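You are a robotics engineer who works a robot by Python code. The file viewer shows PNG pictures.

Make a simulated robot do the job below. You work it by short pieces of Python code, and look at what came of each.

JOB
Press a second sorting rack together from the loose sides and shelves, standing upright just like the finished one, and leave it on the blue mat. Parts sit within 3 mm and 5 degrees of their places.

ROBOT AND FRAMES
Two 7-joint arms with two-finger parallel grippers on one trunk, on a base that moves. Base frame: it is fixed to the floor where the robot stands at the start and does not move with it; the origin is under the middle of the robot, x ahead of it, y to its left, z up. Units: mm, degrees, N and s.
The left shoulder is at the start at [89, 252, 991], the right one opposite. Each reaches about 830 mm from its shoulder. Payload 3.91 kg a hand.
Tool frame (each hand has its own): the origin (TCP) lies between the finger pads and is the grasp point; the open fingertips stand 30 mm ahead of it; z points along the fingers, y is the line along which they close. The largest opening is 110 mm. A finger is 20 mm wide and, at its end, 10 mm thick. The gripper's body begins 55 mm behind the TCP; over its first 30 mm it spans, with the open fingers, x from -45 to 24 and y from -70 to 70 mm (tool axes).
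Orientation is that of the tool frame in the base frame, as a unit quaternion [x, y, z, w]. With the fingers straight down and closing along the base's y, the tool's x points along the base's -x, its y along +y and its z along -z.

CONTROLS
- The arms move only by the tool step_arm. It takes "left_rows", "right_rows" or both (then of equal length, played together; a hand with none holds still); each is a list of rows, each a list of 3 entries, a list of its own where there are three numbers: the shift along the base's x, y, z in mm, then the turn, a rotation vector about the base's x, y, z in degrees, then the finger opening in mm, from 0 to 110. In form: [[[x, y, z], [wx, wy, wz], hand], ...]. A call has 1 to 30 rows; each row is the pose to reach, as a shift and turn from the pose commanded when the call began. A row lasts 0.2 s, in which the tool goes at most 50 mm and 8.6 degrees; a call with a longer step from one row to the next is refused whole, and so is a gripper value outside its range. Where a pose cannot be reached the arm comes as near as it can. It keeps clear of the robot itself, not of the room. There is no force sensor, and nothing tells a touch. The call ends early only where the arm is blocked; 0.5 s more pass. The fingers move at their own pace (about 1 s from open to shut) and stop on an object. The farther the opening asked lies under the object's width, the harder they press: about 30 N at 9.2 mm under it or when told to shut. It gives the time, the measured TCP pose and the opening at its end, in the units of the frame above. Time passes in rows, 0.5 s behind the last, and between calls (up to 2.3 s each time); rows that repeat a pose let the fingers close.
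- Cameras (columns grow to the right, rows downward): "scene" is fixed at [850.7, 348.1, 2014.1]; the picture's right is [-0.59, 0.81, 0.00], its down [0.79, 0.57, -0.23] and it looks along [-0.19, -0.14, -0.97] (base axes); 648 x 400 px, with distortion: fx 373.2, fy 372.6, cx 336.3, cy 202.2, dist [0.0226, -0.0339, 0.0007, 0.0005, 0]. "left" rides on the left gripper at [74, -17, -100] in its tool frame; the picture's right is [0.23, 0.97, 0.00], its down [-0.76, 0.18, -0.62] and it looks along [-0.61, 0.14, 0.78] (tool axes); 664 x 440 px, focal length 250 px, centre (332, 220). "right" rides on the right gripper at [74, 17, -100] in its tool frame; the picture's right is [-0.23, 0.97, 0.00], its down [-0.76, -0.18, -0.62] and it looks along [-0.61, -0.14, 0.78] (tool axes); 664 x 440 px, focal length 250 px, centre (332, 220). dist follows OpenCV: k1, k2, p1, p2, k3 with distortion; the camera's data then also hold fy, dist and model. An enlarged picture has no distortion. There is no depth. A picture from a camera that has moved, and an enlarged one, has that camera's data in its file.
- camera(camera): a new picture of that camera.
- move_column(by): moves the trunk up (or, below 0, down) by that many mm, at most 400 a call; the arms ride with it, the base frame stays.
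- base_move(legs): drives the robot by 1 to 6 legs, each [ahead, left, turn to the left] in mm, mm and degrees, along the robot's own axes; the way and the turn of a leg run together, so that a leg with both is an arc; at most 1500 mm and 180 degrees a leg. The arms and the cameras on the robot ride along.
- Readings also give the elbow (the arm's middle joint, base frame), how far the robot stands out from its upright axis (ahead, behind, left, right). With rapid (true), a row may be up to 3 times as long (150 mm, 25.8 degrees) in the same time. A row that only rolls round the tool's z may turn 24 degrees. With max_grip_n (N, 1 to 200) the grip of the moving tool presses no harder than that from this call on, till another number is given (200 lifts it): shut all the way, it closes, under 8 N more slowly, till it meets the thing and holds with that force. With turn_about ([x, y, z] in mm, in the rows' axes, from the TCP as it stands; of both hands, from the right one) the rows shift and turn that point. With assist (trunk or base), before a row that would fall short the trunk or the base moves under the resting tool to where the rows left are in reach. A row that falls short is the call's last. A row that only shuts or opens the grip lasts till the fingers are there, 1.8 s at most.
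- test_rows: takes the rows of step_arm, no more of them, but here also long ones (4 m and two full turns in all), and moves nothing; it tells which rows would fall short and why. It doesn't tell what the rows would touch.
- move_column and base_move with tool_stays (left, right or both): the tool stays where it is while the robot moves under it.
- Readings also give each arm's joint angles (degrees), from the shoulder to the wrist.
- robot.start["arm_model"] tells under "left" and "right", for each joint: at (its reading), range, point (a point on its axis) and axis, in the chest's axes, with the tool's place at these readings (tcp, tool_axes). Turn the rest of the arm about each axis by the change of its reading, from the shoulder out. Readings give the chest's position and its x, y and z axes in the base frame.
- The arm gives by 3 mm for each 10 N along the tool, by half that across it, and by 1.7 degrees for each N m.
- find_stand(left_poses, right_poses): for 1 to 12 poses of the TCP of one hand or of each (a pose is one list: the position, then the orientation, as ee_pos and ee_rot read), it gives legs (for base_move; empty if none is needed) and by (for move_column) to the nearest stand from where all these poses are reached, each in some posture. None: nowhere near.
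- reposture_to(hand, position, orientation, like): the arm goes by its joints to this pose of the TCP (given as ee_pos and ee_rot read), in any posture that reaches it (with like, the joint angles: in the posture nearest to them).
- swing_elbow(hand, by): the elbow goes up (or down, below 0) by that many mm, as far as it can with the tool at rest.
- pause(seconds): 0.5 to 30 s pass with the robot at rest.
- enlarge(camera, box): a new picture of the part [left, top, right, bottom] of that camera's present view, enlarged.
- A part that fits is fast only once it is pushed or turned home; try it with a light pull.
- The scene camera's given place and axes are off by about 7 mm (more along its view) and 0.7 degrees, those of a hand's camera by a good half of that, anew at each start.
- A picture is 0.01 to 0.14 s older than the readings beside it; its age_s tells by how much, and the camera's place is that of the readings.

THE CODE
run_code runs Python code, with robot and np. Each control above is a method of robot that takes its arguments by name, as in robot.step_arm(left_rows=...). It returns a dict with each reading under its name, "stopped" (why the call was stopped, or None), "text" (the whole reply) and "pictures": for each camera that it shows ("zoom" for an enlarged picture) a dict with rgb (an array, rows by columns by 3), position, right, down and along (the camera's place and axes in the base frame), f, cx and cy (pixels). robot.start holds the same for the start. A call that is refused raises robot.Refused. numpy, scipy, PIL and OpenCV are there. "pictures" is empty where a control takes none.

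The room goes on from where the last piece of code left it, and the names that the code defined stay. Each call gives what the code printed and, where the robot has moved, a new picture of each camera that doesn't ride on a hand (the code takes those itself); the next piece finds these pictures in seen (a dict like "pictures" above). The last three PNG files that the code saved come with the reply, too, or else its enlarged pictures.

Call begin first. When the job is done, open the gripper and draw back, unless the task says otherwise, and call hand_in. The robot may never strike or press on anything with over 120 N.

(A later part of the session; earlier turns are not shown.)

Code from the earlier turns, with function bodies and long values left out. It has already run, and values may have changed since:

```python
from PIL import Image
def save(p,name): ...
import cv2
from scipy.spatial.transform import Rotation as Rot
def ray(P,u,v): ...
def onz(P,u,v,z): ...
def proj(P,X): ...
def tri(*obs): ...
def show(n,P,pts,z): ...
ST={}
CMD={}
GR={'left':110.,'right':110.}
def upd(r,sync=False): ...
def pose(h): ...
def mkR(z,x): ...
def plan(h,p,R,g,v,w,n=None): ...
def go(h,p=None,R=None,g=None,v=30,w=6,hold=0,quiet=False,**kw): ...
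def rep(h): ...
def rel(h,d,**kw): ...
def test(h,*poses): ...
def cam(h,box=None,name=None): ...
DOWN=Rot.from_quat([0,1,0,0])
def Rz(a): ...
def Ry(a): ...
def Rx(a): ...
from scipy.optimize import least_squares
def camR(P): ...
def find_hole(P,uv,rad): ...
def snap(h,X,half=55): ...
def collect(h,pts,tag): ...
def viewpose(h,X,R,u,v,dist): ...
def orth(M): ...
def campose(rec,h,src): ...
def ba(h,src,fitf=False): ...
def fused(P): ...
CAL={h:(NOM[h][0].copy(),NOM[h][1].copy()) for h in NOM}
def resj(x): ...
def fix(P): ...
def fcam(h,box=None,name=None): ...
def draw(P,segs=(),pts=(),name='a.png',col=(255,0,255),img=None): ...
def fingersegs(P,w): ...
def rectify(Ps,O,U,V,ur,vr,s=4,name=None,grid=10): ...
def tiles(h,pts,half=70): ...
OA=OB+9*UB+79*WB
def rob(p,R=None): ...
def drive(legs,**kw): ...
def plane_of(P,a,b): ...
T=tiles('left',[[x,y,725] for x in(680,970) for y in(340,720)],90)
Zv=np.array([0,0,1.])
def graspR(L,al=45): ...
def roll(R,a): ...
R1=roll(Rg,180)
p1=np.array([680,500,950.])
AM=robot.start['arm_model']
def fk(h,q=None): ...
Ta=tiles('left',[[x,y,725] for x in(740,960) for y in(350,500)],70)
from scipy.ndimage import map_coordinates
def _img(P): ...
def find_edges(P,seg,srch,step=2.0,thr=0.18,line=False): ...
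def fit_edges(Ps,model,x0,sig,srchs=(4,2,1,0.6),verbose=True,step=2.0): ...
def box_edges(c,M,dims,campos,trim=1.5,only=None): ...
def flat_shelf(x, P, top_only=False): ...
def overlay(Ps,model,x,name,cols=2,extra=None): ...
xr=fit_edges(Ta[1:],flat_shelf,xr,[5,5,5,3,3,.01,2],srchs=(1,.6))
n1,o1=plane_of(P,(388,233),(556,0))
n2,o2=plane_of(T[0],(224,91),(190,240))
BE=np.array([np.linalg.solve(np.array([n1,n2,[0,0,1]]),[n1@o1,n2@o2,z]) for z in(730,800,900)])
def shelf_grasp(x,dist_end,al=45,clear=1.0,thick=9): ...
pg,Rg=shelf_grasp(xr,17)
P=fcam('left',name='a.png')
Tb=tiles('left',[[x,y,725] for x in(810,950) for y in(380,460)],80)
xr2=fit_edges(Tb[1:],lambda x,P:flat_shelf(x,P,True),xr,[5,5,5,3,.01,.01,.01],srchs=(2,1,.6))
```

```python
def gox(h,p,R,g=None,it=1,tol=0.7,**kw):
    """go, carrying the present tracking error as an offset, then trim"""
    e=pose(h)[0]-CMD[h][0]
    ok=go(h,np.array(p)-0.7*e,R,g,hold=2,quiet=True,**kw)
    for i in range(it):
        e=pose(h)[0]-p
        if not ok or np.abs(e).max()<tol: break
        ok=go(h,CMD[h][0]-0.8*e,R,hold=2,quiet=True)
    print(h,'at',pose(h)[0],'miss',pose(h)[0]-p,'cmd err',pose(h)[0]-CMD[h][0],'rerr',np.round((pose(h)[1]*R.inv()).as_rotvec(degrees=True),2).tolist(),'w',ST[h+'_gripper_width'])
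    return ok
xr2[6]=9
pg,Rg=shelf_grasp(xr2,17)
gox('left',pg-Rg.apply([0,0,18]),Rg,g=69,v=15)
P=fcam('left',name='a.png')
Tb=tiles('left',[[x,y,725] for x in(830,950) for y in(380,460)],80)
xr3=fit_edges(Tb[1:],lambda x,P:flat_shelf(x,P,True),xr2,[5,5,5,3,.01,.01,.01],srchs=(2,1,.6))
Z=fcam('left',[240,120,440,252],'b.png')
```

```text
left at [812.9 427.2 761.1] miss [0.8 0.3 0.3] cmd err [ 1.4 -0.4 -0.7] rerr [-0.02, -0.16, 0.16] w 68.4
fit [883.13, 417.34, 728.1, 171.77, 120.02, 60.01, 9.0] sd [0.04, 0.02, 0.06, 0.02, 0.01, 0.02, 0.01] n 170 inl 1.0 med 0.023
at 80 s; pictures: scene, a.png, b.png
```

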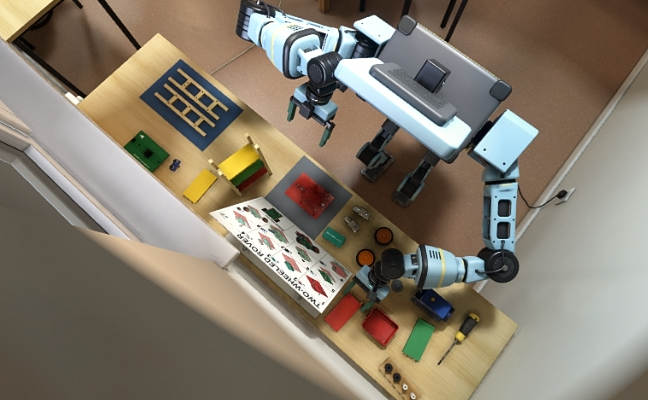

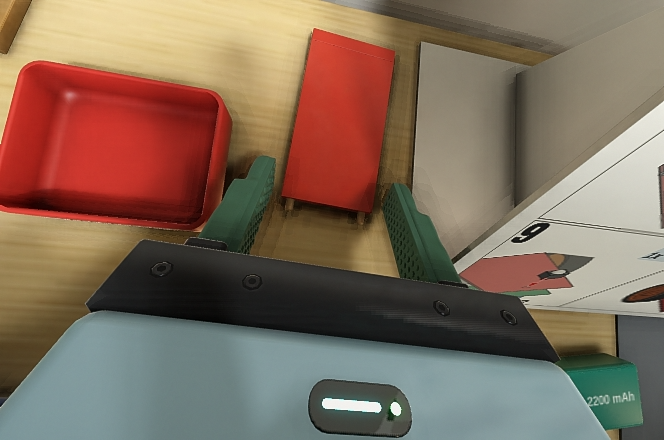

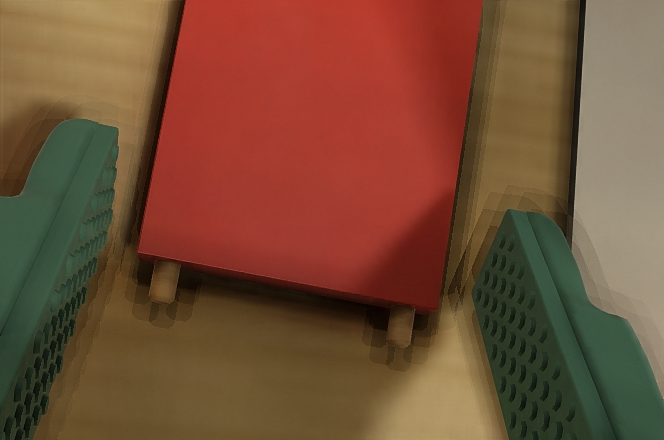

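```python
pg,Rg=shelf_grasp(xr3,17)
gox('left',pg,Rg,v=6)
Z=fcam('left',[240,100,440,232],'a.png')
go('left',g=45,hold=7)
rel('left',Rg.apply([0,0,-20])+[0,1,6],v=6,hold=2)
Z=fcam('left',name='b.png')
def shelf_in_tool(x,P,h=None,only=None):
    # x: centre in tool frame(3), rotvec deg(3) about tool axes from nominal SN (cols L,W,N)
    M=P['tR'].as_matrix()@Rot.from_rotvec(x[3:6],degrees=True).as_matrix()@SN
    return box_edges(P['tp']+P['tR'].apply(x[:3]),M,[120,60,TH],P['position'],only=only)
TH=9.0
def set_nominal(x,pg,Rg):
    global SN
    L=np.array([np.cos(np.radians(x[3])),np.sin(np.radians(x[3])),0]); M=np.stack([L,np.cross(Zv,L),Zv],1)
    SN=Rg.inv().as_matrix()@M
    return np.r_[Rg.inv().apply(np.array([x[0],x[1],x[2]-TH/2])-pg),0,0,0]
xs=set_nominal(xr3,pg,Rg); print(xs)
Tc=tiles('left',[Z['tp']+Z['tR'].apply(xs[:3]+SN@[a,b,4]) for a in(-60,60) for b in(-30,30)],80)
xs=fit_edges(Tc[1:],lambda x,P:shelf_in_tool(x,P,only=lambda ax,p:ax!=2 and p[2]>0),xs,[3,3,3,3,3,3],srchs=(4,2,1,.6))
```

```text
left at [826.1 426.1 748.4] miss [-0.5  0.6  0. ] cmd err [ 0.5  0.3 -0.4] rerr [-0.02, -0.16, 0.16] w 68.4
left pos [826.1 426.2 748.3] err [ 0.5  0.4 -0.5] rerr [-0.02, -0.16, 0.16] w 58.6 q [103.8, 42.3, -79.3, 97.3, -144.5, 60.7, 60.3]
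left pos [812.1 429.1 769.5] err [0.5 0.3 0.5] rerr [-0.07, -0.05, 0.0] w 58.6 q [104.8, 44.4, -78.1, 102.0, -143.3, 63.9, 60.7]
[22.9 -0.  57.9  0.   0.   0. ]
fit [22.43, -0.21, 57.93, 0.16, 0.79, 0.04] sd [0.05, 0.02, 0.08, 0.11, 0.08, 0.09] n 209 inl 0.94 med 0.054
at 84 s; pictures: scene, a.png, b.png
```

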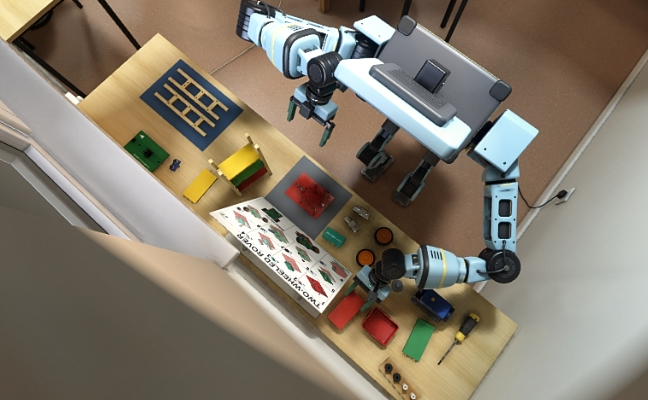

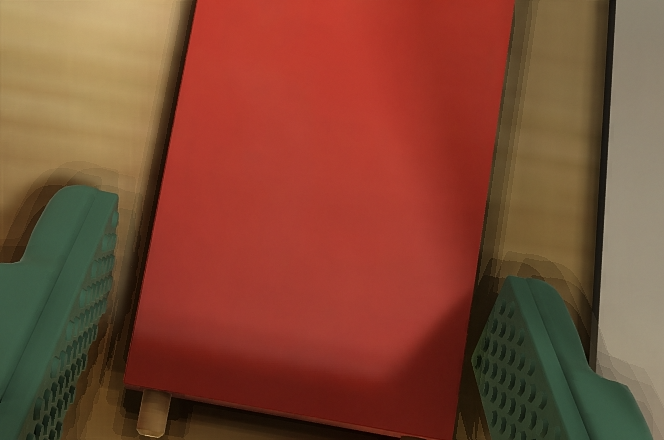

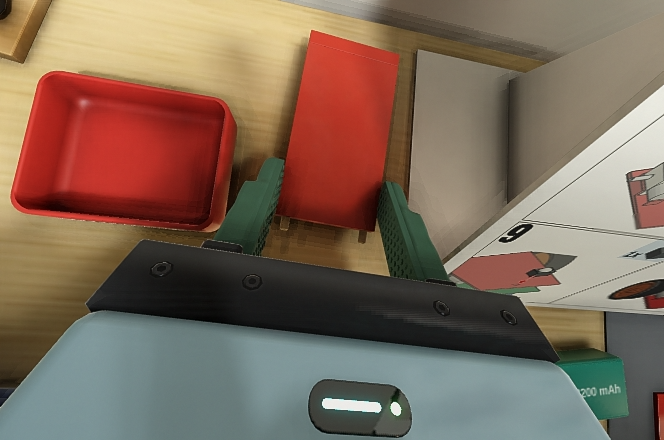

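```python
xs_red=xs.copy()
rel('left',Rg.apply([0,0,-110])+[0,15,10],v=15)
go('left',rob([400,200,1040]),Rz(4.3)*Rg,v=25)
P=fcam('left',name='a.png')
drive([[0,-730,0],[-40,0,0]])
P=fcam('left',name='b.png')
Lst=Rz(-4.2).apply([-1,0,0])
xst=np.array([585,-262,728.5,175.8,120,60,9])
ps,Rs=shelf_grasp(xst,17); print(ps)
test('left',(ps+[0,0,150],Rs),(ps,Rs))
```

```text
left pos [734.1 455.1 856.6] err [-0.5  0.2 -0.2] rerr [-0.01, -0.05, 0.15] w 58.6 q [110.6, 56.0, -73.5, 122.9, -134.8, 75.8, 63.4]
left pos [ 550.8  427.5 1040.1] err [ 2.3 -1.3  0.1] rerr [0.15, 0.43, 0.01] w 58.6 q [149.6, 51.3, -66.7, 143.4, -92.6, 104.2, 88.8]
None {'robot x, y, heading': [57.1, -459.8, -2.3], 'stands out': [429.0, 321.0, 567.0, 560.0], 'left_ee_pos': [468.5, -279.0, 1040.4], 'right_ee_pos': [450.7, -677.7, 1059.7], 'left_elbow': [374.9, 22.4, 1097.9], 'right_elbow': [321.7, -958.0, 1124.8]}
[ 528.  -257.8  748.8]
left hand would fall short: row 1, 2 (row 1: joint 4 at its end (1 is at the shoulder); short by 146.0 mm and 1.0 degrees; another posture of the arm reaches the last pose; with assist the robot looks for a place from which the rows are in reach)
at 97 s; pictures: scene, a.png, b.png
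```

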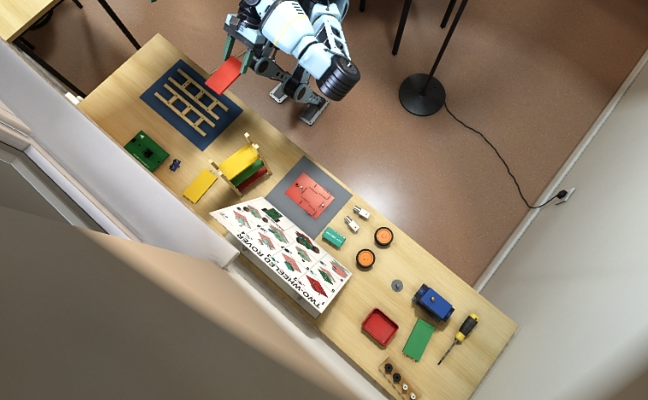

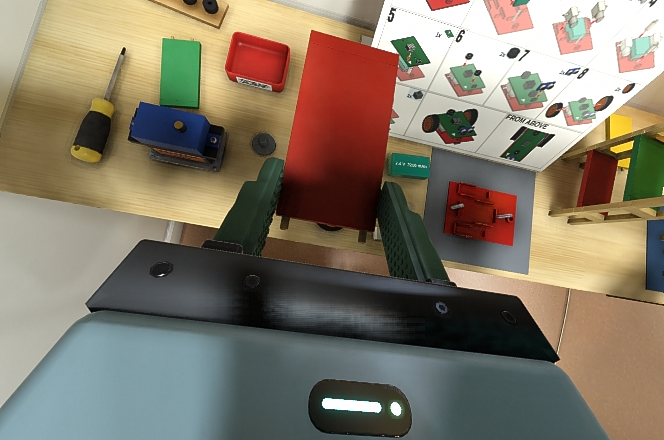

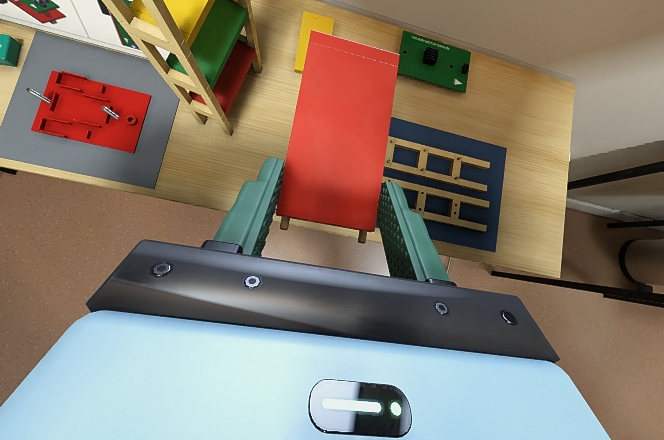

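```python
TY=-4.22
Wt=Rz(TY).apply([1,0,0]); Ut=Rz(TY).apply([0,1,0])
def uprightR(N,al=45):
    s,c=np.sin(np.radians(al)),np.cos(np.radians(al))
    return mkR(-(s*Zv+c*N),-c*Zv+s*N)
RL=uprightR(Ut); RR=uprightR(-Ut)
def ik(h,p,R,q0,elbz=None):
    rng=np.array(AM[h]['range'])
    def res(q):
        pts,Rf=fk(h,q); r=[pts[-1]-p,(Rf*R.inv()).as_rotvec(degrees=True)*3,(q-q0)*0.003]
        if elbz is not None: r.append([(pts[3][2]-elbz)*0.1])
        return np.concatenate(r)
    s=least_squares(res,np.clip(q0,rng[:,0]+.1,rng[:,1]-.1),bounds=(rng[:,0],rng[:,1]))
    return s.x,np.abs(s.fun[:6]).max(),fk(h,s.x)[0]
for h,p,R in(('left',[540,-440,930],RL),('right',[540,-480,900],RR),('right',[642,-430,815],RR),('right',[632,-570,815],RR)):
    for q7 in(-160,150):
      for ez in (950,1050):
        q,e,pts=ik(h,np.array(p),R,np.array([130,40,-85,100,-80,60,q7]),ez); print(h,p,q,round(e,1),pts[3])
```

```text
left [540, -440, 930] [ 123.5   40.5  -73.3  123.4  -91.1   60.3 -172. ] 48.1 [439.6 -28.3 990.9]
left [540, -440, 930] [ 132.8   42.2  -84.4  124.1  -89.4   51.7 -172. ] 47.5 [ 432.6  -20.9 1028.6]
left [540, -440, 930] [114.1  37.9 -62.6 112.1 -76.5  69.4 160.2] 0.0 [443.3 -39.7 950. ]
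left [540, -440, 930] [138.3  42.  -92.8 112.1 -59.7  50.4 151.4] 0.0 [ 429.7  -21.9 1050. ]
right [540, -480, 900] [ 130.3   36.5  -87.7  120.3  -93.    47.9 -172. ] 31.0 [ 414.4 -900.4 1016.9]
right [540, -480, 900] [ 139.2   36.3  -98.   120.6  -90.2   39.7 -172. ] 29.9 [ 409.2 -899.4 1055.4]
right [540, -480, 900] [115.3  34.  -69.9 112.3 -83.6  62.2 167. ] 0.0 [ 419.  -889.3  950. ]
right [540, -480, 900] [138.   36.1 -97.3 112.3 -67.6  42.8 160.8] 0.0 [ 411.1 -898.3 1050. ]
right [642, -430, 815] [ 142.4   18.  -121.2   98.9  -93.4   14.9 -172. ] 37.4 [ 449.8 -806.2 1071. ]
right [642, -430, 815] [ 145.7   16.  -125.7   98.9  -91.    10.6 -172. ] 35.9 [ 448.  -796.2 1087.7]
right [642, -430, 815] [117.7  20.3 -85.5  83.2 -74.7  51.  146.1] 0.0 [ 453.2 -815.5  950. ]
right [642, -430, 815] [ 138.1   16.5 -116.2   83.2  -38.8   33.1  128.7] 0.0 [ 456.7 -797.2 1050. ]
right [632, -570, 815] [ 155.2   24.1 -147.    92.7 -164.   -33.7 -103.9] 11.2 [ 415.7 -847.3 1123.7]
right [632, -570, 815] [ 155.3   24.1 -147.    92.9 -164.   -33.5 -103.9] 11.0 [ 415.4 -847.4 1124.4]
right [632, -570, 815] [115.9  40.1 -83.2  92.4 -67.2  55.9 134.1] 0.0 [ 399.3 -917.6  950. ]
right [632, -570, 815] [ 140.2   36.4 -118.7   92.4  -36.5   39.3  116.7] 0.0 [ 408.3 -902.5 1050. ]
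at 97 s; pictures: none, as the robot has not moved
```

```python
def path(h,poses,g=None,v=30,w=7,hold=2,dry=False,**kw):
    """poses: list of (p,R); played without stops, in calls of up to 30 rows"""
    if g is not None and not dry: GR[h]=float(g)
    if dry:
        p0,R0_=CMD[h]
        return test(h,*poses)
    pts=[];pa,Ra=CMD[h]
    for p,R in poses:
        p=np.array(p,float); rv=(R*Ra.inv()).as_rotvec(degrees=True); n=max(1,int(np.ceil(max(np.linalg.norm(p-pa)/v,np.linalg.norm(rv)/w))))
        pts+=[(pa+(p-pa)*(i+1)/n,Rot.from_rotvec(rv*(i+1)/n,degrees=True)*Ra) for i in range(n)]; pa,Ra=p,R
    pts+=[pts[-1]]*hold
    while pts:
        p0,R0_=CMD[h]; ch=[]
        while pts and len(ch)<30 and (pts[0][1]*R0_.inv()).magnitude()<np.radians(170): ch.append(pts.pop(0))
        r=robot.step_arm(**{h+'_rows':[[(p-p0).tolist(),(R*R0_.inv()).as_rotvec(degrees=True).tolist(),GR[h]] for p,R in ch]},**kw); upd(r); CMD[h]=ch[-1]
        if r['stopped']: print('STOPPED',r['text']); CMD[h]=pose(h); return False
    rep(h); return True
def sweep(h,p1,R1,rolls,n=8):
    """tool z swings by the shortest way, with 'rolls' whole extra turns (sign picks direction of the roll)"""
    p0,R0_=CMD[h]; z0,z1=R0_.apply([0,0,1]),R1.apply([0,0,1]); ax=np.cross(z0,z1); an=np.arctan2(np.linalg.norm(ax),z0@z1); ax=ax/max(np.linalg.norm(ax),1e-9)*an
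    a=((Rot.from_rotvec(ax)*R0_).inv()*R1).as_rotvec(degrees=True)[2]
    if rolls>0 and a<0: a+=360
    if rolls<0 and a>0: a-=360
    print('roll',round(a,1))
    return [(p0+(np.array(p1)-p0)*t,Rot.from_rotvec(ax*t)*R0_*Rz(a*t)) for t in np.arange(1,n+1)/n]
pr=sweep('right',[530,-640,1000],RR,-1); path('right',pr,dry=True)
pl=sweep('left',[530,-400,980],RL,-1); path('left',pl,dry=True)
```

```text
roll -78.0
right hand would fall short: row 7, 8 (row 7: joint 6, 7 at its end (1 is at the shoulder); short by 12.0 mm and 10.0 degrees; another posture of the arm reaches the last pose; with assist the robot looks for a place from which the rows are in reach)
roll -108.0
every row is in reach
at 97 s; pictures: scene
```

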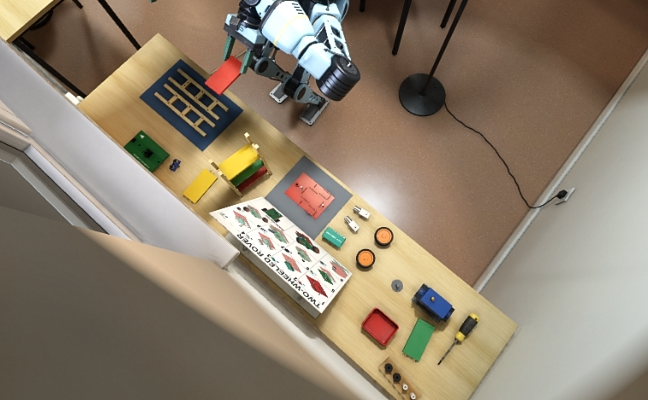

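```python
pr=sweep('right',[530,-640,980],RR,1,n=10); r=path('right',pr,dry=True)
if 'every row' in r['text']:
    path('right',pr,w=8)
    path('left',pl,w=6)
    Q=fcam('right',name='a.png'); P=fcam('left',name='b.png'); print(ST['left_elbow'],ST['right_elbow'])
```

```text
roll 282.0
right hand would fall short: row 7, 8, 9, 10 (row 7: joint 7 at its end (1 is at the shoulder); short by 4.0 mm and 94.0 degrees; another posture of the arm reaches the last pose; with assist the robot looks for a place from which the rows are in reach)
at 97 s; pictures: scene
```

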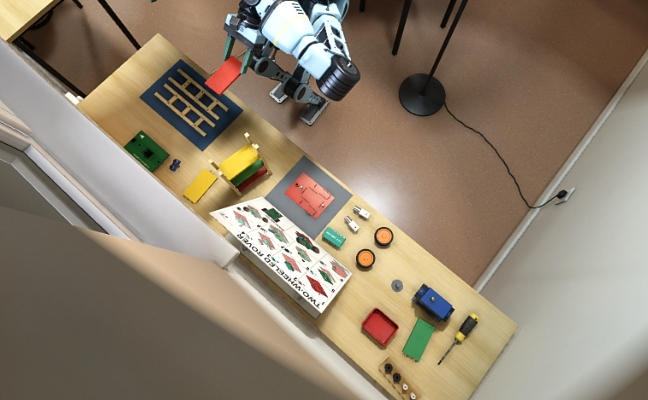

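```python
def test(h,*poses):
    p0,R0_=CMD[h]; rows=[]; prev=np.zeros(3)
    for p,R in poses:
        rv=(R*R0_.inv()).as_rotvec(degrees=True); n=np.linalg.norm(rv)
        if n>1e-6:
            alt=rv*(1-360/n)
            if np.linalg.norm(alt-prev)<np.linalg.norm(rv-prev): rv=alt
        prev=rv; rows.append([(np.array(p,float)-p0).tolist(),rv.tolist(),GR[h]])
    r=robot.test_rows(**{h+'_rows':rows}); print(r['text']); return r
r=path('right',pr,dry=True)
if 'every row' in r['text']:
    path('right',pr,w=8)
    path('left',pl,w=6)
    Q=fcam('right',name='a.png'); P=fcam('left',name='b.png'); print(ST['left_elbow'],ST['right_elbow'])
```

```text
every row is in reach
right pos [ 529.7 -641.1  979.7] err [-0.3 -1.1 -0.3] rerr [0.11, 0.02, -0.07] w 109.6 q [149.2, 59.4, -96.6, 112.6, -46.7, 61.1, 139.9]
left pos [ 529.3 -400.5  980.6] err [-0.7 -0.5  0.6] rerr [0.11, 0.19, 0.02] w 58.6 q [122.9, 44.6, -64.5, 113.2, -66.0, 70.3, 158.4]
[423.9, -6.5, 996.6] [304.5, -993.9, 1066.8]
at 111 s; pictures: scene, a.png, b.png
```

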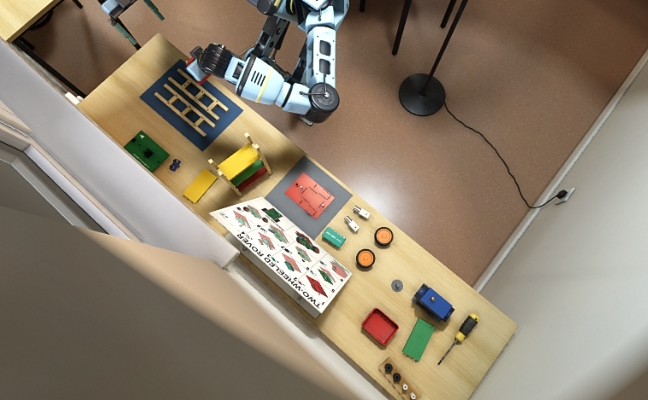

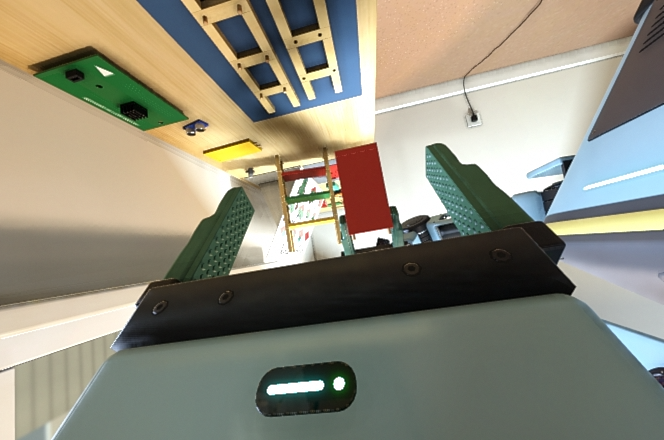

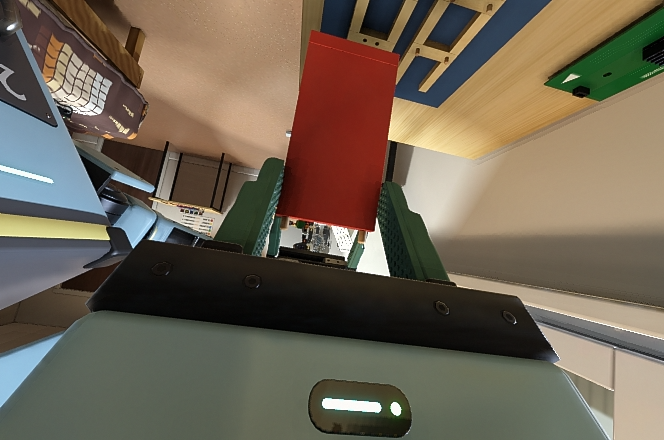

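```python
def up_frame(r):
    return Rot.from_rotvec(r,degrees=True).as_matrix()@np.stack([Zv,Wt,Ut],1)   # cols: L, W, N(+u)
def up_shelf(x,P,only=None):
    # x: centre of bottom end (3), rotvec about base axes (3)
    M=up_frame(x[3:6]); return box_edges(x[:3]+60*M[:,0],M,[120,60,TH],P['position'],only=only)
def shelf_pts(x,ls=(0,120)):
    M=up_frame(x[3:6]); return [x[:3]+M@[a,b,0] for a in ls for b in(-30,30)]
pL,RLm=pose('left'); c=pL+RLm.apply(xs_red[:3]); x0=np.r_[c-60*Zv,0,0,0]; print(x0)
TL=tiles('left',shelf_pts(x0),80); xl=fit_edges(TL[1:],up_shelf,x0,[3]*6,srchs=(3,1.5,.6))
TR=tiles('right',shelf_pts(x0),55); xq=fit_edges(TR[1:],up_shelf,xl,[3,3,3,.3,.3,.3],srchs=(3,1.5,.6))
def right_grasp(x,Lt=70,off=10):
    M=up_frame(x[3:6]); return x[:3]+M@[Lt,0,-off], Rot.from_rotvec(x[3:6],degrees=True)*RR
pg,Rg=right_grasp(xl); print(pg)
test('right',(pg-Rg.apply([0,0,70]),Rg),(pg,Rg))
```

```text
[ 527.1 -425.4  863.7    0.     0.     0. ]
fit [527.25, -425.63, 862.77, 0.16, 0.11, 0.15] sd [0.03, 0.05, 0.03, 0.07, 0.03, 0.13] n 239 inl 0.92 med 0.028
fit [528.06, -424.63, 862.42, -1.64, -0.07, -0.07] sd [0.04, 0.17, 0.05, 0.22, 0.04, 0.27] n 226 inl 0.88 med 0.054
[ 526.7 -435.8  932.7]
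every row is in reach
at 111 s; pictures: scene, 266_zoom.png, 268_zoom.png, 269_zoom.png
```

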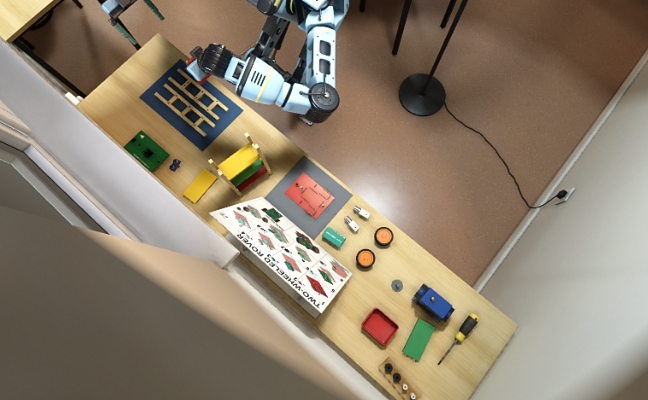

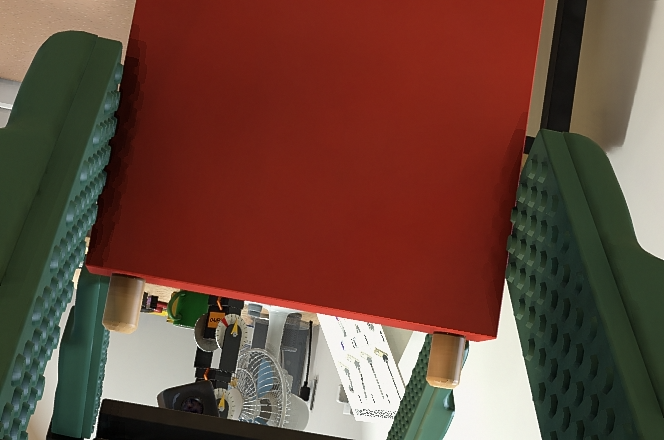

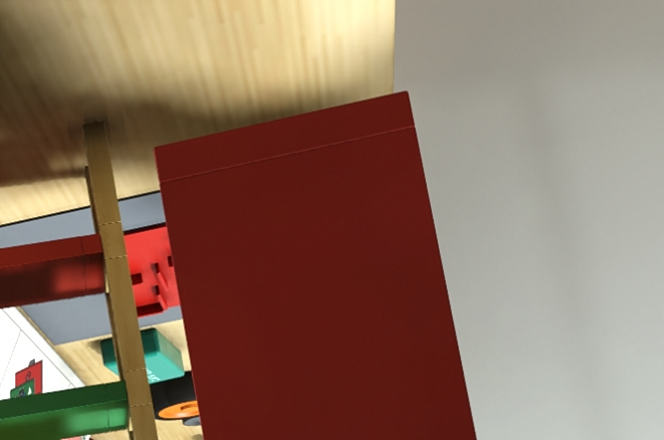

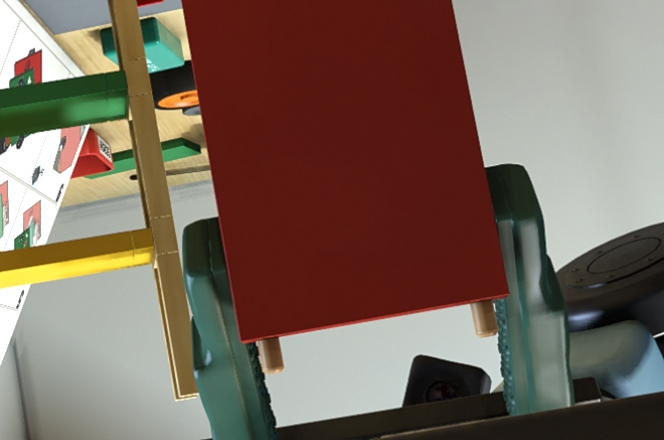

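```python
gox('right',pg-Ut*50,Rg,g=76,v=20)
TR=tiles('right',shelf_pts(xl,(0,100)),80); xq=fit_edges(TR[1:],up_shelf,xl,[3,3,3,.05,.3,.05],srchs=(3,1.5,.6))
rep('left')
pg,Rg=right_grasp(np.r_[xq[:3],xl[3:]])
gox('right',pg,Rg,v=10)
Q=fcam('right',name='a.png'); P=fcam('left',name='b.png'); rep('left')
```

```text
right at [ 524.1 -486.1  932.1] miss [ 1.1 -0.4 -0.6] cmd err [-0.3 -0.1  0.1] rerr [0.02, -0.23, -0.1] w 75.9
fit [528.88, -422.78, 862.13, 0.16, -0.14, 0.14] sd [0.04, 0.1, 0.05, 0.05, 0.04, 0.05] n 147 inl 0.99 med 0.011
left pos [ 529.4 -400.2  980.5] err [-0.6 -0.2  0.5] rerr [0.15, 0.08, -0.03] w 58.6 q [122.9, 44.7, -64.5, 113.3, -66.0, 70.4, 158.3]
right at [ 528.3 -433.6  932.6] miss [ 0.  -0.7  0.5] cmd err [-0.2 -1.4  1. ] rerr [0.02, -0.23, -0.1] w 75.9
left pos [ 529.4 -400.2  980.5] err [-0.6 -0.2  0.5] rerr [0.15, 0.08, -0.03] w 58.6 q [122.9, 44.7, -64.5, 113.3, -66.0, 70.4, 158.3]
at 116 s; pictures: scene, a.png, b.png
```

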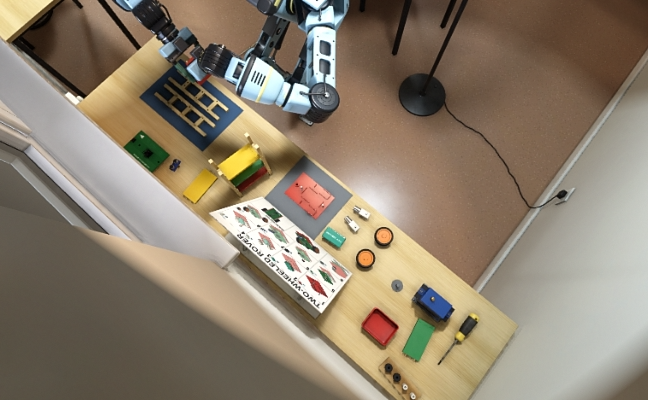

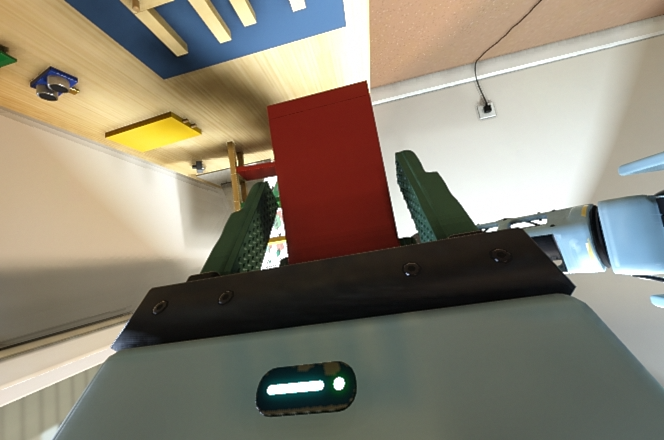

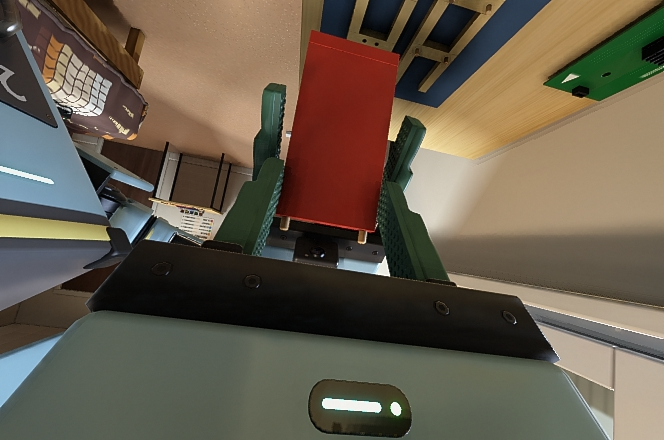

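```python
go('right',g=40,hold=8)
rep('left')
if 56<ST['right_gripper_width']<61:
    go('left',g=85,hold=5)
    rel('left',RL.apply([0,0,-70]),v=15,hold=2)
    rep('right')
    Q=fcam('right',name='a.png'); P=fcam('left',name='b.png')
    TR=tiles('right',shelf_pts(xl,(0,70)),70); xq=fit_edges(TR[1:],up_shelf,xq,[3,3,3,2,2,2],srchs=(3,1.5,.6))
    TL=tiles('left',shelf_pts(xl,(0,120)),70); xl=fit_edges(TL[1:],up_shelf,xl,[3,3,3,2,2,2],srchs=(3,1.5,.6))
```

```text
right pos [ 526.7 -432.6  931.7] err [-1.8 -0.4  0.1] rerr [0.02, -0.23, -0.1] w 59.1 q [147.4, 28.2, -102.4, 110.8, -62.5, 37.5, 165.2]
left pos [ 529.3 -400.2  980.5] err [-0.7 -0.2  0.5] rerr [0.15, 0.08, -0.03] w 58.6 q [122.9, 44.7, -64.5, 113.3, -66.0, 70.4, 158.3]
left pos [ 529.3 -400.2  980.5] err [-0.7 -0.2  0.5] rerr [0.15, 0.08, -0.03] w 84.6 q [122.9, 44.6, -64.5, 113.3, -66.0, 70.4, 158.3]
left pos [ 532.8 -351.2 1029.2] err [-0.8 -0.6 -0.3] rerr [0.15, 0.08, -0.03] w 84.6 q [126.2, 49.5, -60.4, 109.6, -58.3, 77.6, 154.2]
right pos [ 526.9 -432.7  931.4] err [-1.6 -0.5 -0.2] rerr [0.02, -0.23, -0.1] w 59.1 q [147.0, 28.2, -102.7, 110.8, -62.8, 37.2, 165.0]
fit [528.68, -422.75, 861.78, 0.21, -0.13, 0.14] sd [0.05, 0.18, 0.11, 0.23, 0.05, 0.17] n 116 inl 0.92 med 0.014
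fit [527.39, -426.12, 861.87, -0.2, 0.01, 0.12] sd [0.03, 0.08, 0.08, 0.08, 0.03, 0.12] n 213 inl 0.89 med 0.064
at 122 s; pictures: scene, a.png, b.png
```

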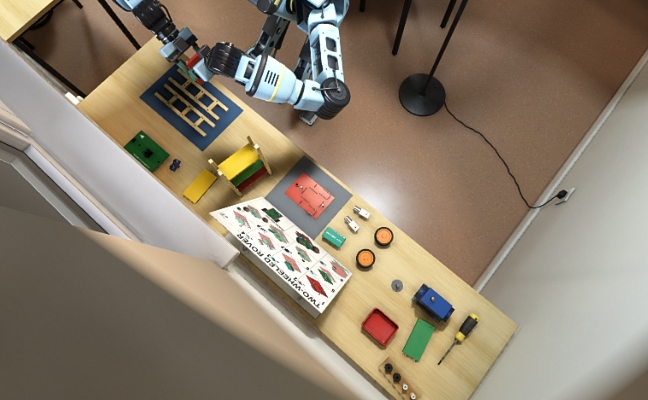

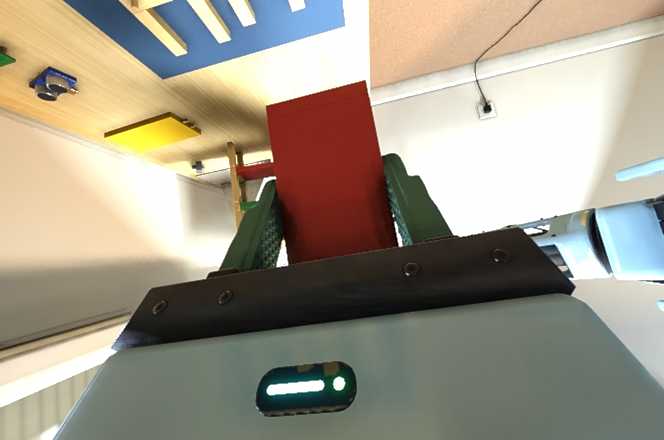

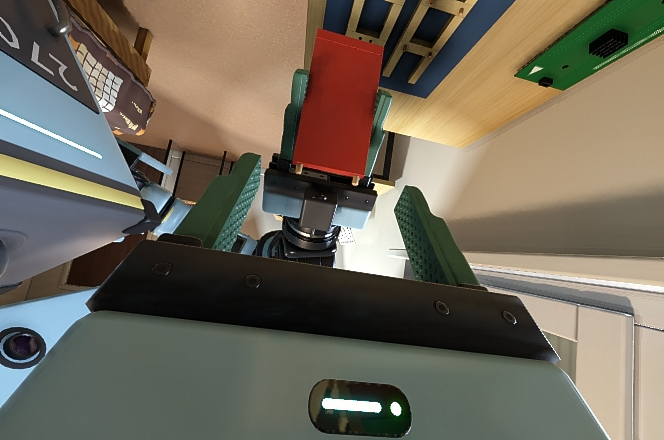

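```python
def to_tool(h,x,P):   # shelf frame (origin, M) -> tool frame
    return P['tR'].inv().apply(x[:3]-P['tp']), P['tR'].inv().as_matrix()@up_frame(x[3:6])
xm=np.r_[(xq[:3]+xl[:3])/2,(xq[3:]+xl[3:])/2]
GT=to_tool('right',xm,TR[0]); print(GT[0],np.round(GT[1],3))
def tool_for(origin,M,G):
    R=Rot.from_matrix(orth(M@G[1].T)); return origin-R.apply(G[0]),R
RUNG={'red':68.,'green':0.,'yellow':-71.}
Ro=Rz(TY-12)*Ry(-20)*DOWN
def cam_at(h,c,R): return np.array(c)-R.apply(CAL[h][0])
po=cam_at('left',[410,-350,895],Ro); print(po)
pl=sweep('left',[470,-300,1000],Ro,1,n=10)
ph,Rh=tool_for(OA+68*Ut+[0,0,30],up_frame([0,0,0]),GT); print(ph)
path('left',pl+[(po,Ro)],dry=True)
test('right',(ph+[0,0,100],Rh),(ph,Rh),(ph-[0,0,45],Rh));
```

```text
[43.8 -0.  54.8] [[-0.7 -0.  -0.7]
 [-0.  -1.   0. ]
 [-0.7  0.   0.7]]
[ 516.9 -362.8  825.2]
roll 290.1
[ 640.6 -423.8  831.6]
every row is in reach
every row is in reach
at 122 s; pictures: scene
```

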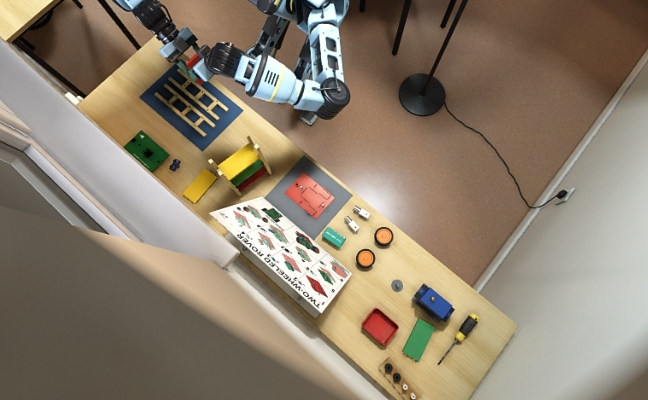

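```python
go('right',ph+[0,-40,100],Rh,v=25)
path('left',pl,w=8,g=110)
gox('right',ph,Rh,v=20)
go('left',po,Ro,v=20,hold=2)
Q=fcam('right',name='a.png'); P=fcam('left',name='b.png'); rep('right')
```

```text
right pos [ 639.1 -465.2  931.7] err [-1.5 -1.4  0.1] rerr [-0.02, -0.0, 0.19] w 59.1 q [137.8, 25.3, -95.9, 85.8, -53.7, 51.5, 142.5]
left pos [ 468.4 -300.4  999.1] err [-1.6 -0.4 -0.9] rerr [0.02, -0.13, 0.12] w 109.6 q [141.2, 48.1, -67.7, 132.3, -78.4, 101.4, -107.4]
right at [ 640.8 -423.5  832.8] miss [0.2 0.3 1.2] cmd err [-1.6 -1.7  1.7] rerr [0.06, -0.08, 0.16] w 59.1
left pos [ 516.2 -362.9  823.1] err [-0.7 -0.1 -2.1] rerr [0.02, -0.01, 0.23] w 109.6 q [120.4, 38.7, -84.9, 130.0, -111.4, 89.5, -103.2]
right pos [ 640.8 -423.3  832.5] err [-1.6 -1.5  1.4] rerr [0.06, -0.08, 0.16] w 59.1 q [128.4, 18.7, -100.6, 82.5, -59.2, 41.7, 140.9]
at 137 s; pictures: scene, a.png, b.png
```

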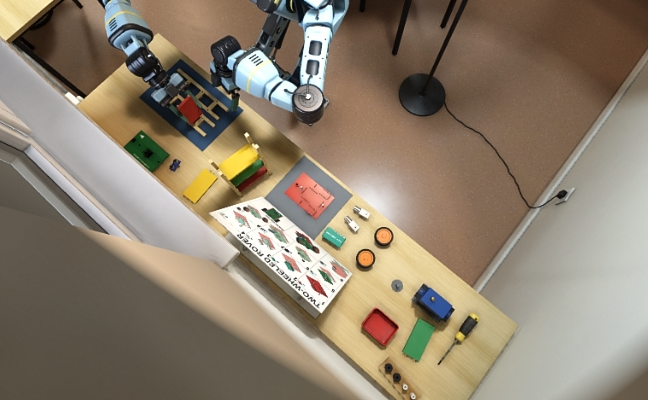

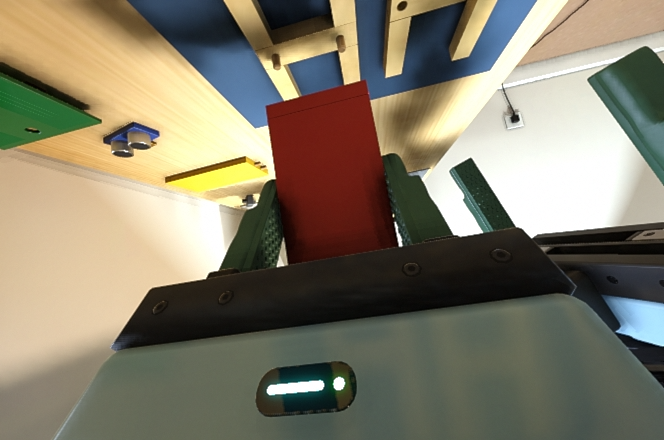

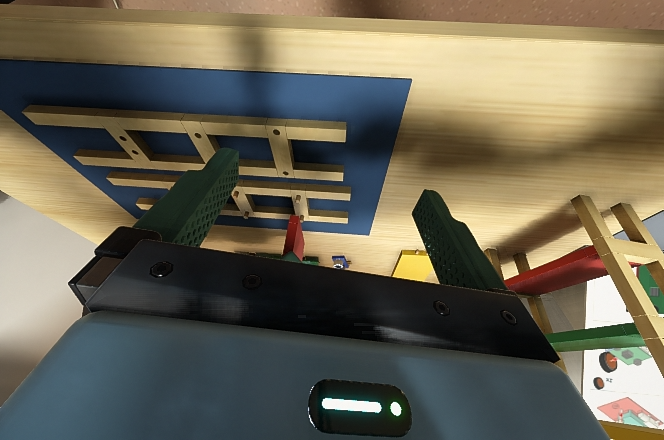

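```python
Ro=Rz(TY-8)*Ry(-38)*DOWN; po=cam_at('left',[410,-365,845],Ro); print(po)
go('left',po,Ro,v=15,hold=2)
def side_frame(r): return Rot.from_rotvec(r,degrees=True).as_matrix()@np.stack([Wt,Ut,Zv],1)  # cols W,U,Z
def side_model(x,P,urange=(-141,124),seams=True,bottom=False):
    M=side_frame(x[3:6]); f=lambda w,u,z=0:x[:3]+M@[w,u,z]; out=[]
    spans=[(-140,-79),(-63,-8),(8,60),(76,123)]
    def add(w0,u0,w1,u1,line=False,z=0):
        a,b=max(min(u0,u1),urange[0]),min(max(u0,u1),urange[1])
        if u0==u1: out.append((f(w0,u0,z),f(w1,u1,z),line) if urange[0]<=u0<=urange[1] else None)
        else: out.append((f(w0,a,z),f(w1,b,z),line) if b-a>4 else None)
    for s in(-1,1):
        add(30*s,-139,30*s,122)
        for a,b in spans: add(18*s,a+1.5,18*s,b-1.5)
        for u in(-140,123): add(19*s,u,29*s,u)
        if seams:
            for u in(-79,-63,-8,8,60,76): add(19*s,u,29*s,u,True)
    for u in(-79,-63,-8,8,60,76): add(-16.5,u,16.5,u)
    return out
def shelf_now(h='right'):
    p,R=pose(h); M=R.as_matrix()@GT[1]
    return np.r_[p+R.apply(GT[0]),Rot.from_matrix(M@up_frame([0,0,0]).T).as_rotvec(degrees=True)]
xA=np.r_[OA,0,0,0]; u0=68
xs=shelf_now(); print(xs)
ZR=tiles('right',shelf_pts(xs,(0,20))+[OA+u*Ut+w*Wt for u in(u0-10,u0+50) for w in(-30,30)],55)
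ZL=tiles('left',shelf_pts(xs,(0,50))+[OA+u*Ut+w*Wt for u in(u0-60,u0+50) for w in(-30,30)],55)
both=lambda x,P:side_model(xA,P)+up_shelf(xs,P)
overlay(ZR[1:],both,None,'a.png'); overlay(ZL[1:],both,None,'b.png'); save(ZL[0],'c.png')
```

```text
[ 533.6 -373.8  811.4]
left pos [ 532.6 -373.3  809.4] err [-1.   0.5 -2. ] rerr [0.11, 0.21, -0.01] w 109.6 q [118.3, 38.1, -91.2, 135.8, -136.0, 88.9, -91.8]
[ 641.7 -415.5  762.8    0.1   -0.1    0.2]
at 139 s; pictures: scene, a.png, b.png, c.png
```

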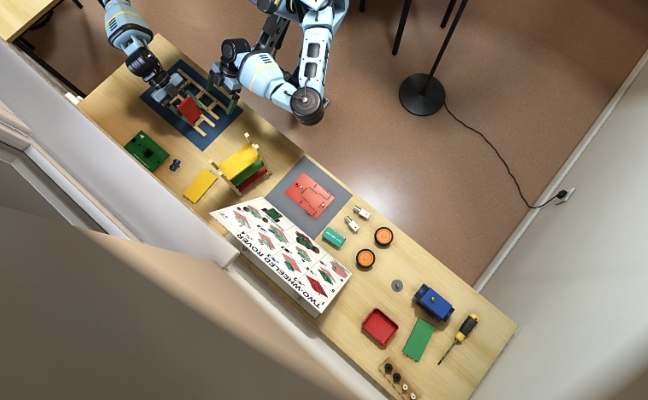

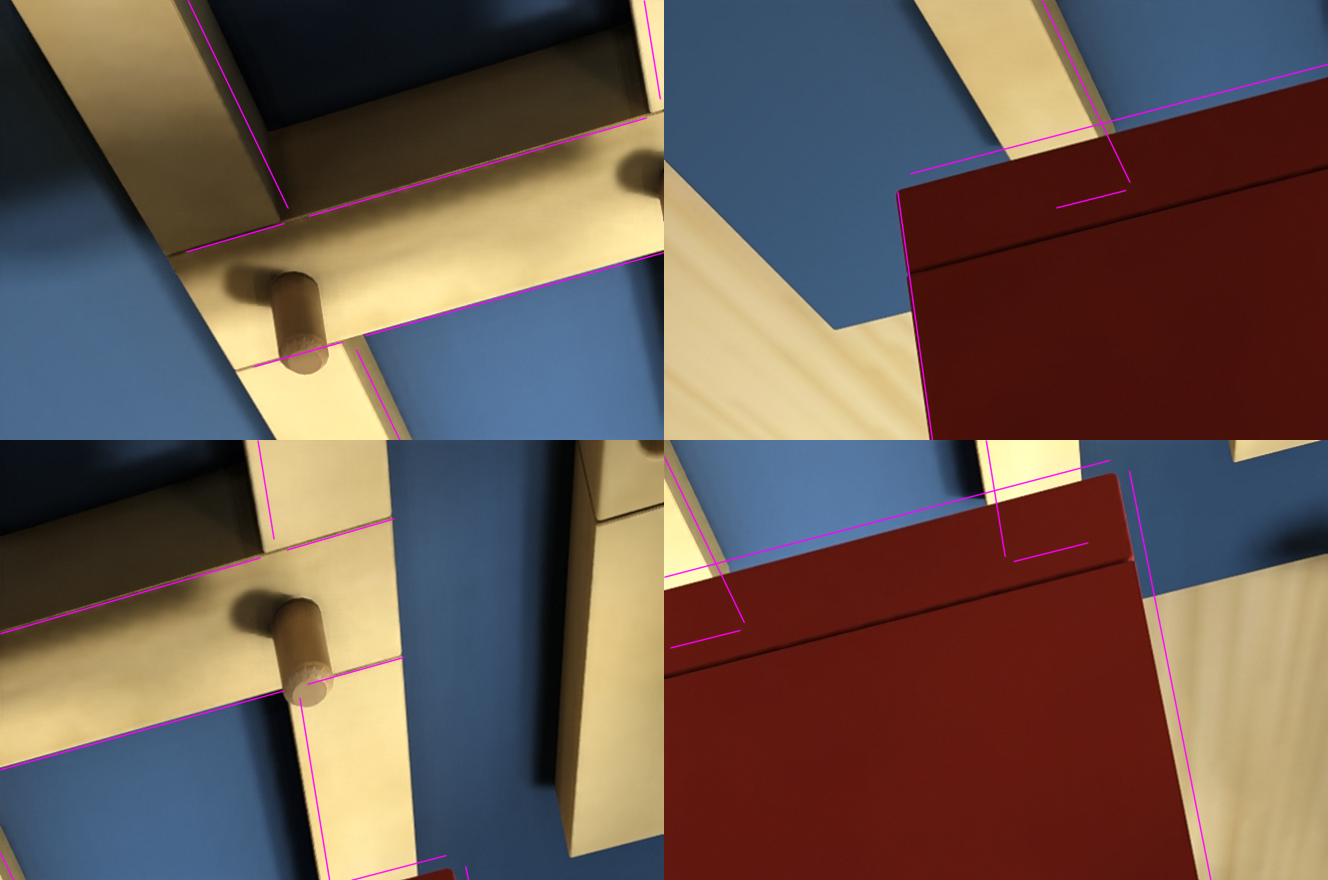

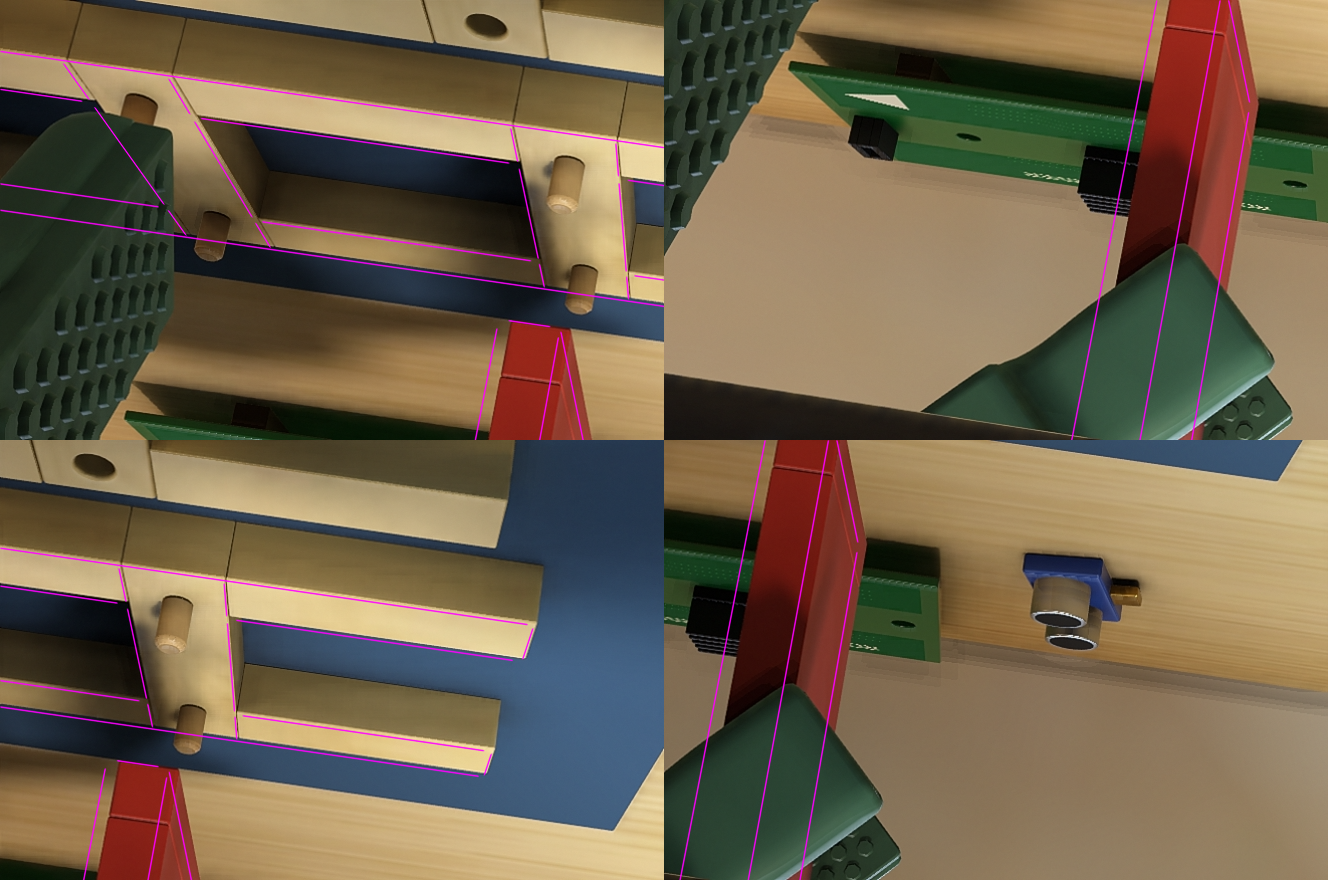

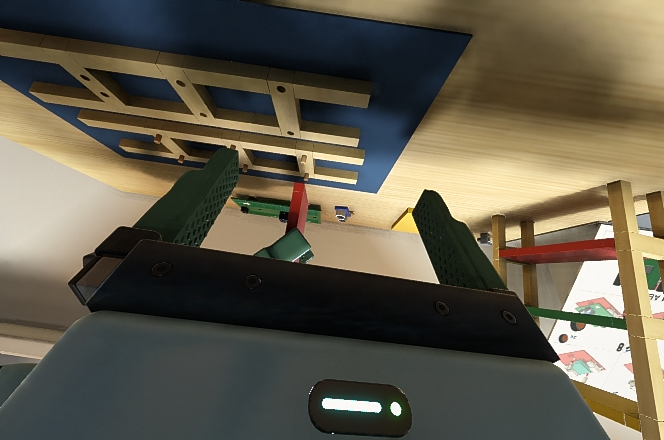

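```python
def cyl_sil(a,b,r,c):
    ax=(b-a)/np.linalg.norm(b-a); d=c-a; d=d-ax*(d@ax); D=np.linalg.norm(d); d/=D; n=np.cross(ax,d); k=r/D
    return [(a+r*(k*d+s*np.sqrt(1-k*k)*n),b+r*(k*d+s*np.sqrt(1-k*k)*n)) for s in(-1,1)]
PEGR=2.5
def hidden(X,c,bx):
    o,M,lo,hi=bx; a=M.T@(c-o); d=M.T@(X-c); d=np.where(np.abs(d)<1e-9,1e-9,d)
    t1,t2=(lo-a)/d,(hi-a)/d; return np.minimum(t1,t2).max()<min(np.maximum(t1,t2).min(),0.995)
def make_joint(u0,pegs=True):
    O=OA+u0*Ut
    def model(x,P):
        # x[0:6] shelf rel. to rung (W,U,Z; rot about W,U,Z), x[6] thickness, x[7:13] right cam, x[13:19] left cam
        c=x[7:13] if P['hand']=='right' else x[13:19]
        S=side_frame([0,0,0]); Rc=Rot.from_rotvec(c[3:6],degrees=True).as_matrix(); Oc=O+c[:3]
        sg=side_model(np.r_[Oc-Rc@(u0*Ut),c[3:6]],P,(u0-80,u0+80))
        M=Rc@S@Rot.from_rotvec(x[3:6],degrees=True).as_matrix(); o=Oc+Rc@S@x[:3]
        sg+=box_edges(o+60*M[:,2],M,[60,x[6],120],P['position'],trim=1)
        if pegs:
            for w in(-20,20): sg+=cyl_sil(Oc+Rc@S@[w,0,1],Oc+Rc@S@[w,0,6],PEGR,P['position'])
        return sg
    return model
XJ=None
def measure(u0,pegs=True,show=True,srchs=(2.5,1.2,.6,.4)):
    global XJ,ZR,ZL,JM
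    xs=shelf_now(); O=OA+u0*Ut; S=side_frame([0,0,0])
    ZR=tiles('right',shelf_pts(xs,(0,45))+[O+u*Ut+w*Wt for u in(-25,10) for w in(-30,30)],60)
    ZL=tiles('left',shelf_pts(xs,(0,50))+[O+u*Ut+w*Wt for u in(-40,40) for w in(-30,30)],55)
    x0=np.r_[S.T@(xs[:3]-O),S.T@xs[3:],TH,np.zeros(12)]; raw=x0[:6].copy()
    if XJ is not None: x0[:6]+=XJ['off']; x0[7:]=XJ['x'][7:]; x0[6]=XJ['x'][6]
    JM=make_joint(u0,pegs)
    x=fit_edges(ZR[1:]+ZL[1:],JM,x0,[3,3,3,1,1,1,.5]+[3,3,3,.3,.3,.5]*2,srchs=srchs,verbose=False,step=1.5)
    XJ={'x':x,'off':x[:6]-raw}
    print('shelf rel rung W,U,Z',x[:3].round(2).tolist(),'rot',x[3:6].round(2).tolist(),'th',x[6].round(2),'| camR',x[7:13].round(1).tolist(),'camL',x[13:].round(1).tolist(),'| off',XJ['off'].round(1).tolist())
    if show: overlay(ZR[1:],JM,x,'a.png'); overlay(ZL[1:],JM,x,'b.png')
    return x
GT=(GT[0]+pose('right')[1].inv().apply(0.6*Wt+1.2*Ut),GT[1]); TH=8.4
rel('right',[0,1,-16],v=8,hold=2)
x=measure(68)
```

```text
right pos [ 641.2 -421.3  816.2] err [-1.2 -0.5  1.1] rerr [0.06, -0.08, 0.16] w 59.1 q [127.2, 18.3, -101.1, 82.1, -59.8, 40.7, 140.4]
shelf rel rung W,U,Z [0.12, 3.68, 14.68] rot [-0.06, -0.0, 0.21] th 8.87 | camR [1.0, 0.8, -0.0, 0.1, -0.1, -0.0] camL [1.3, -0.1, -1.2, -0.1, 0.0, -0.0] | off [-0.9, -0.1, 0.1, -0.1, 0.1, 0.0]
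at 140 s; pictures: scene, a.png, b.png
```

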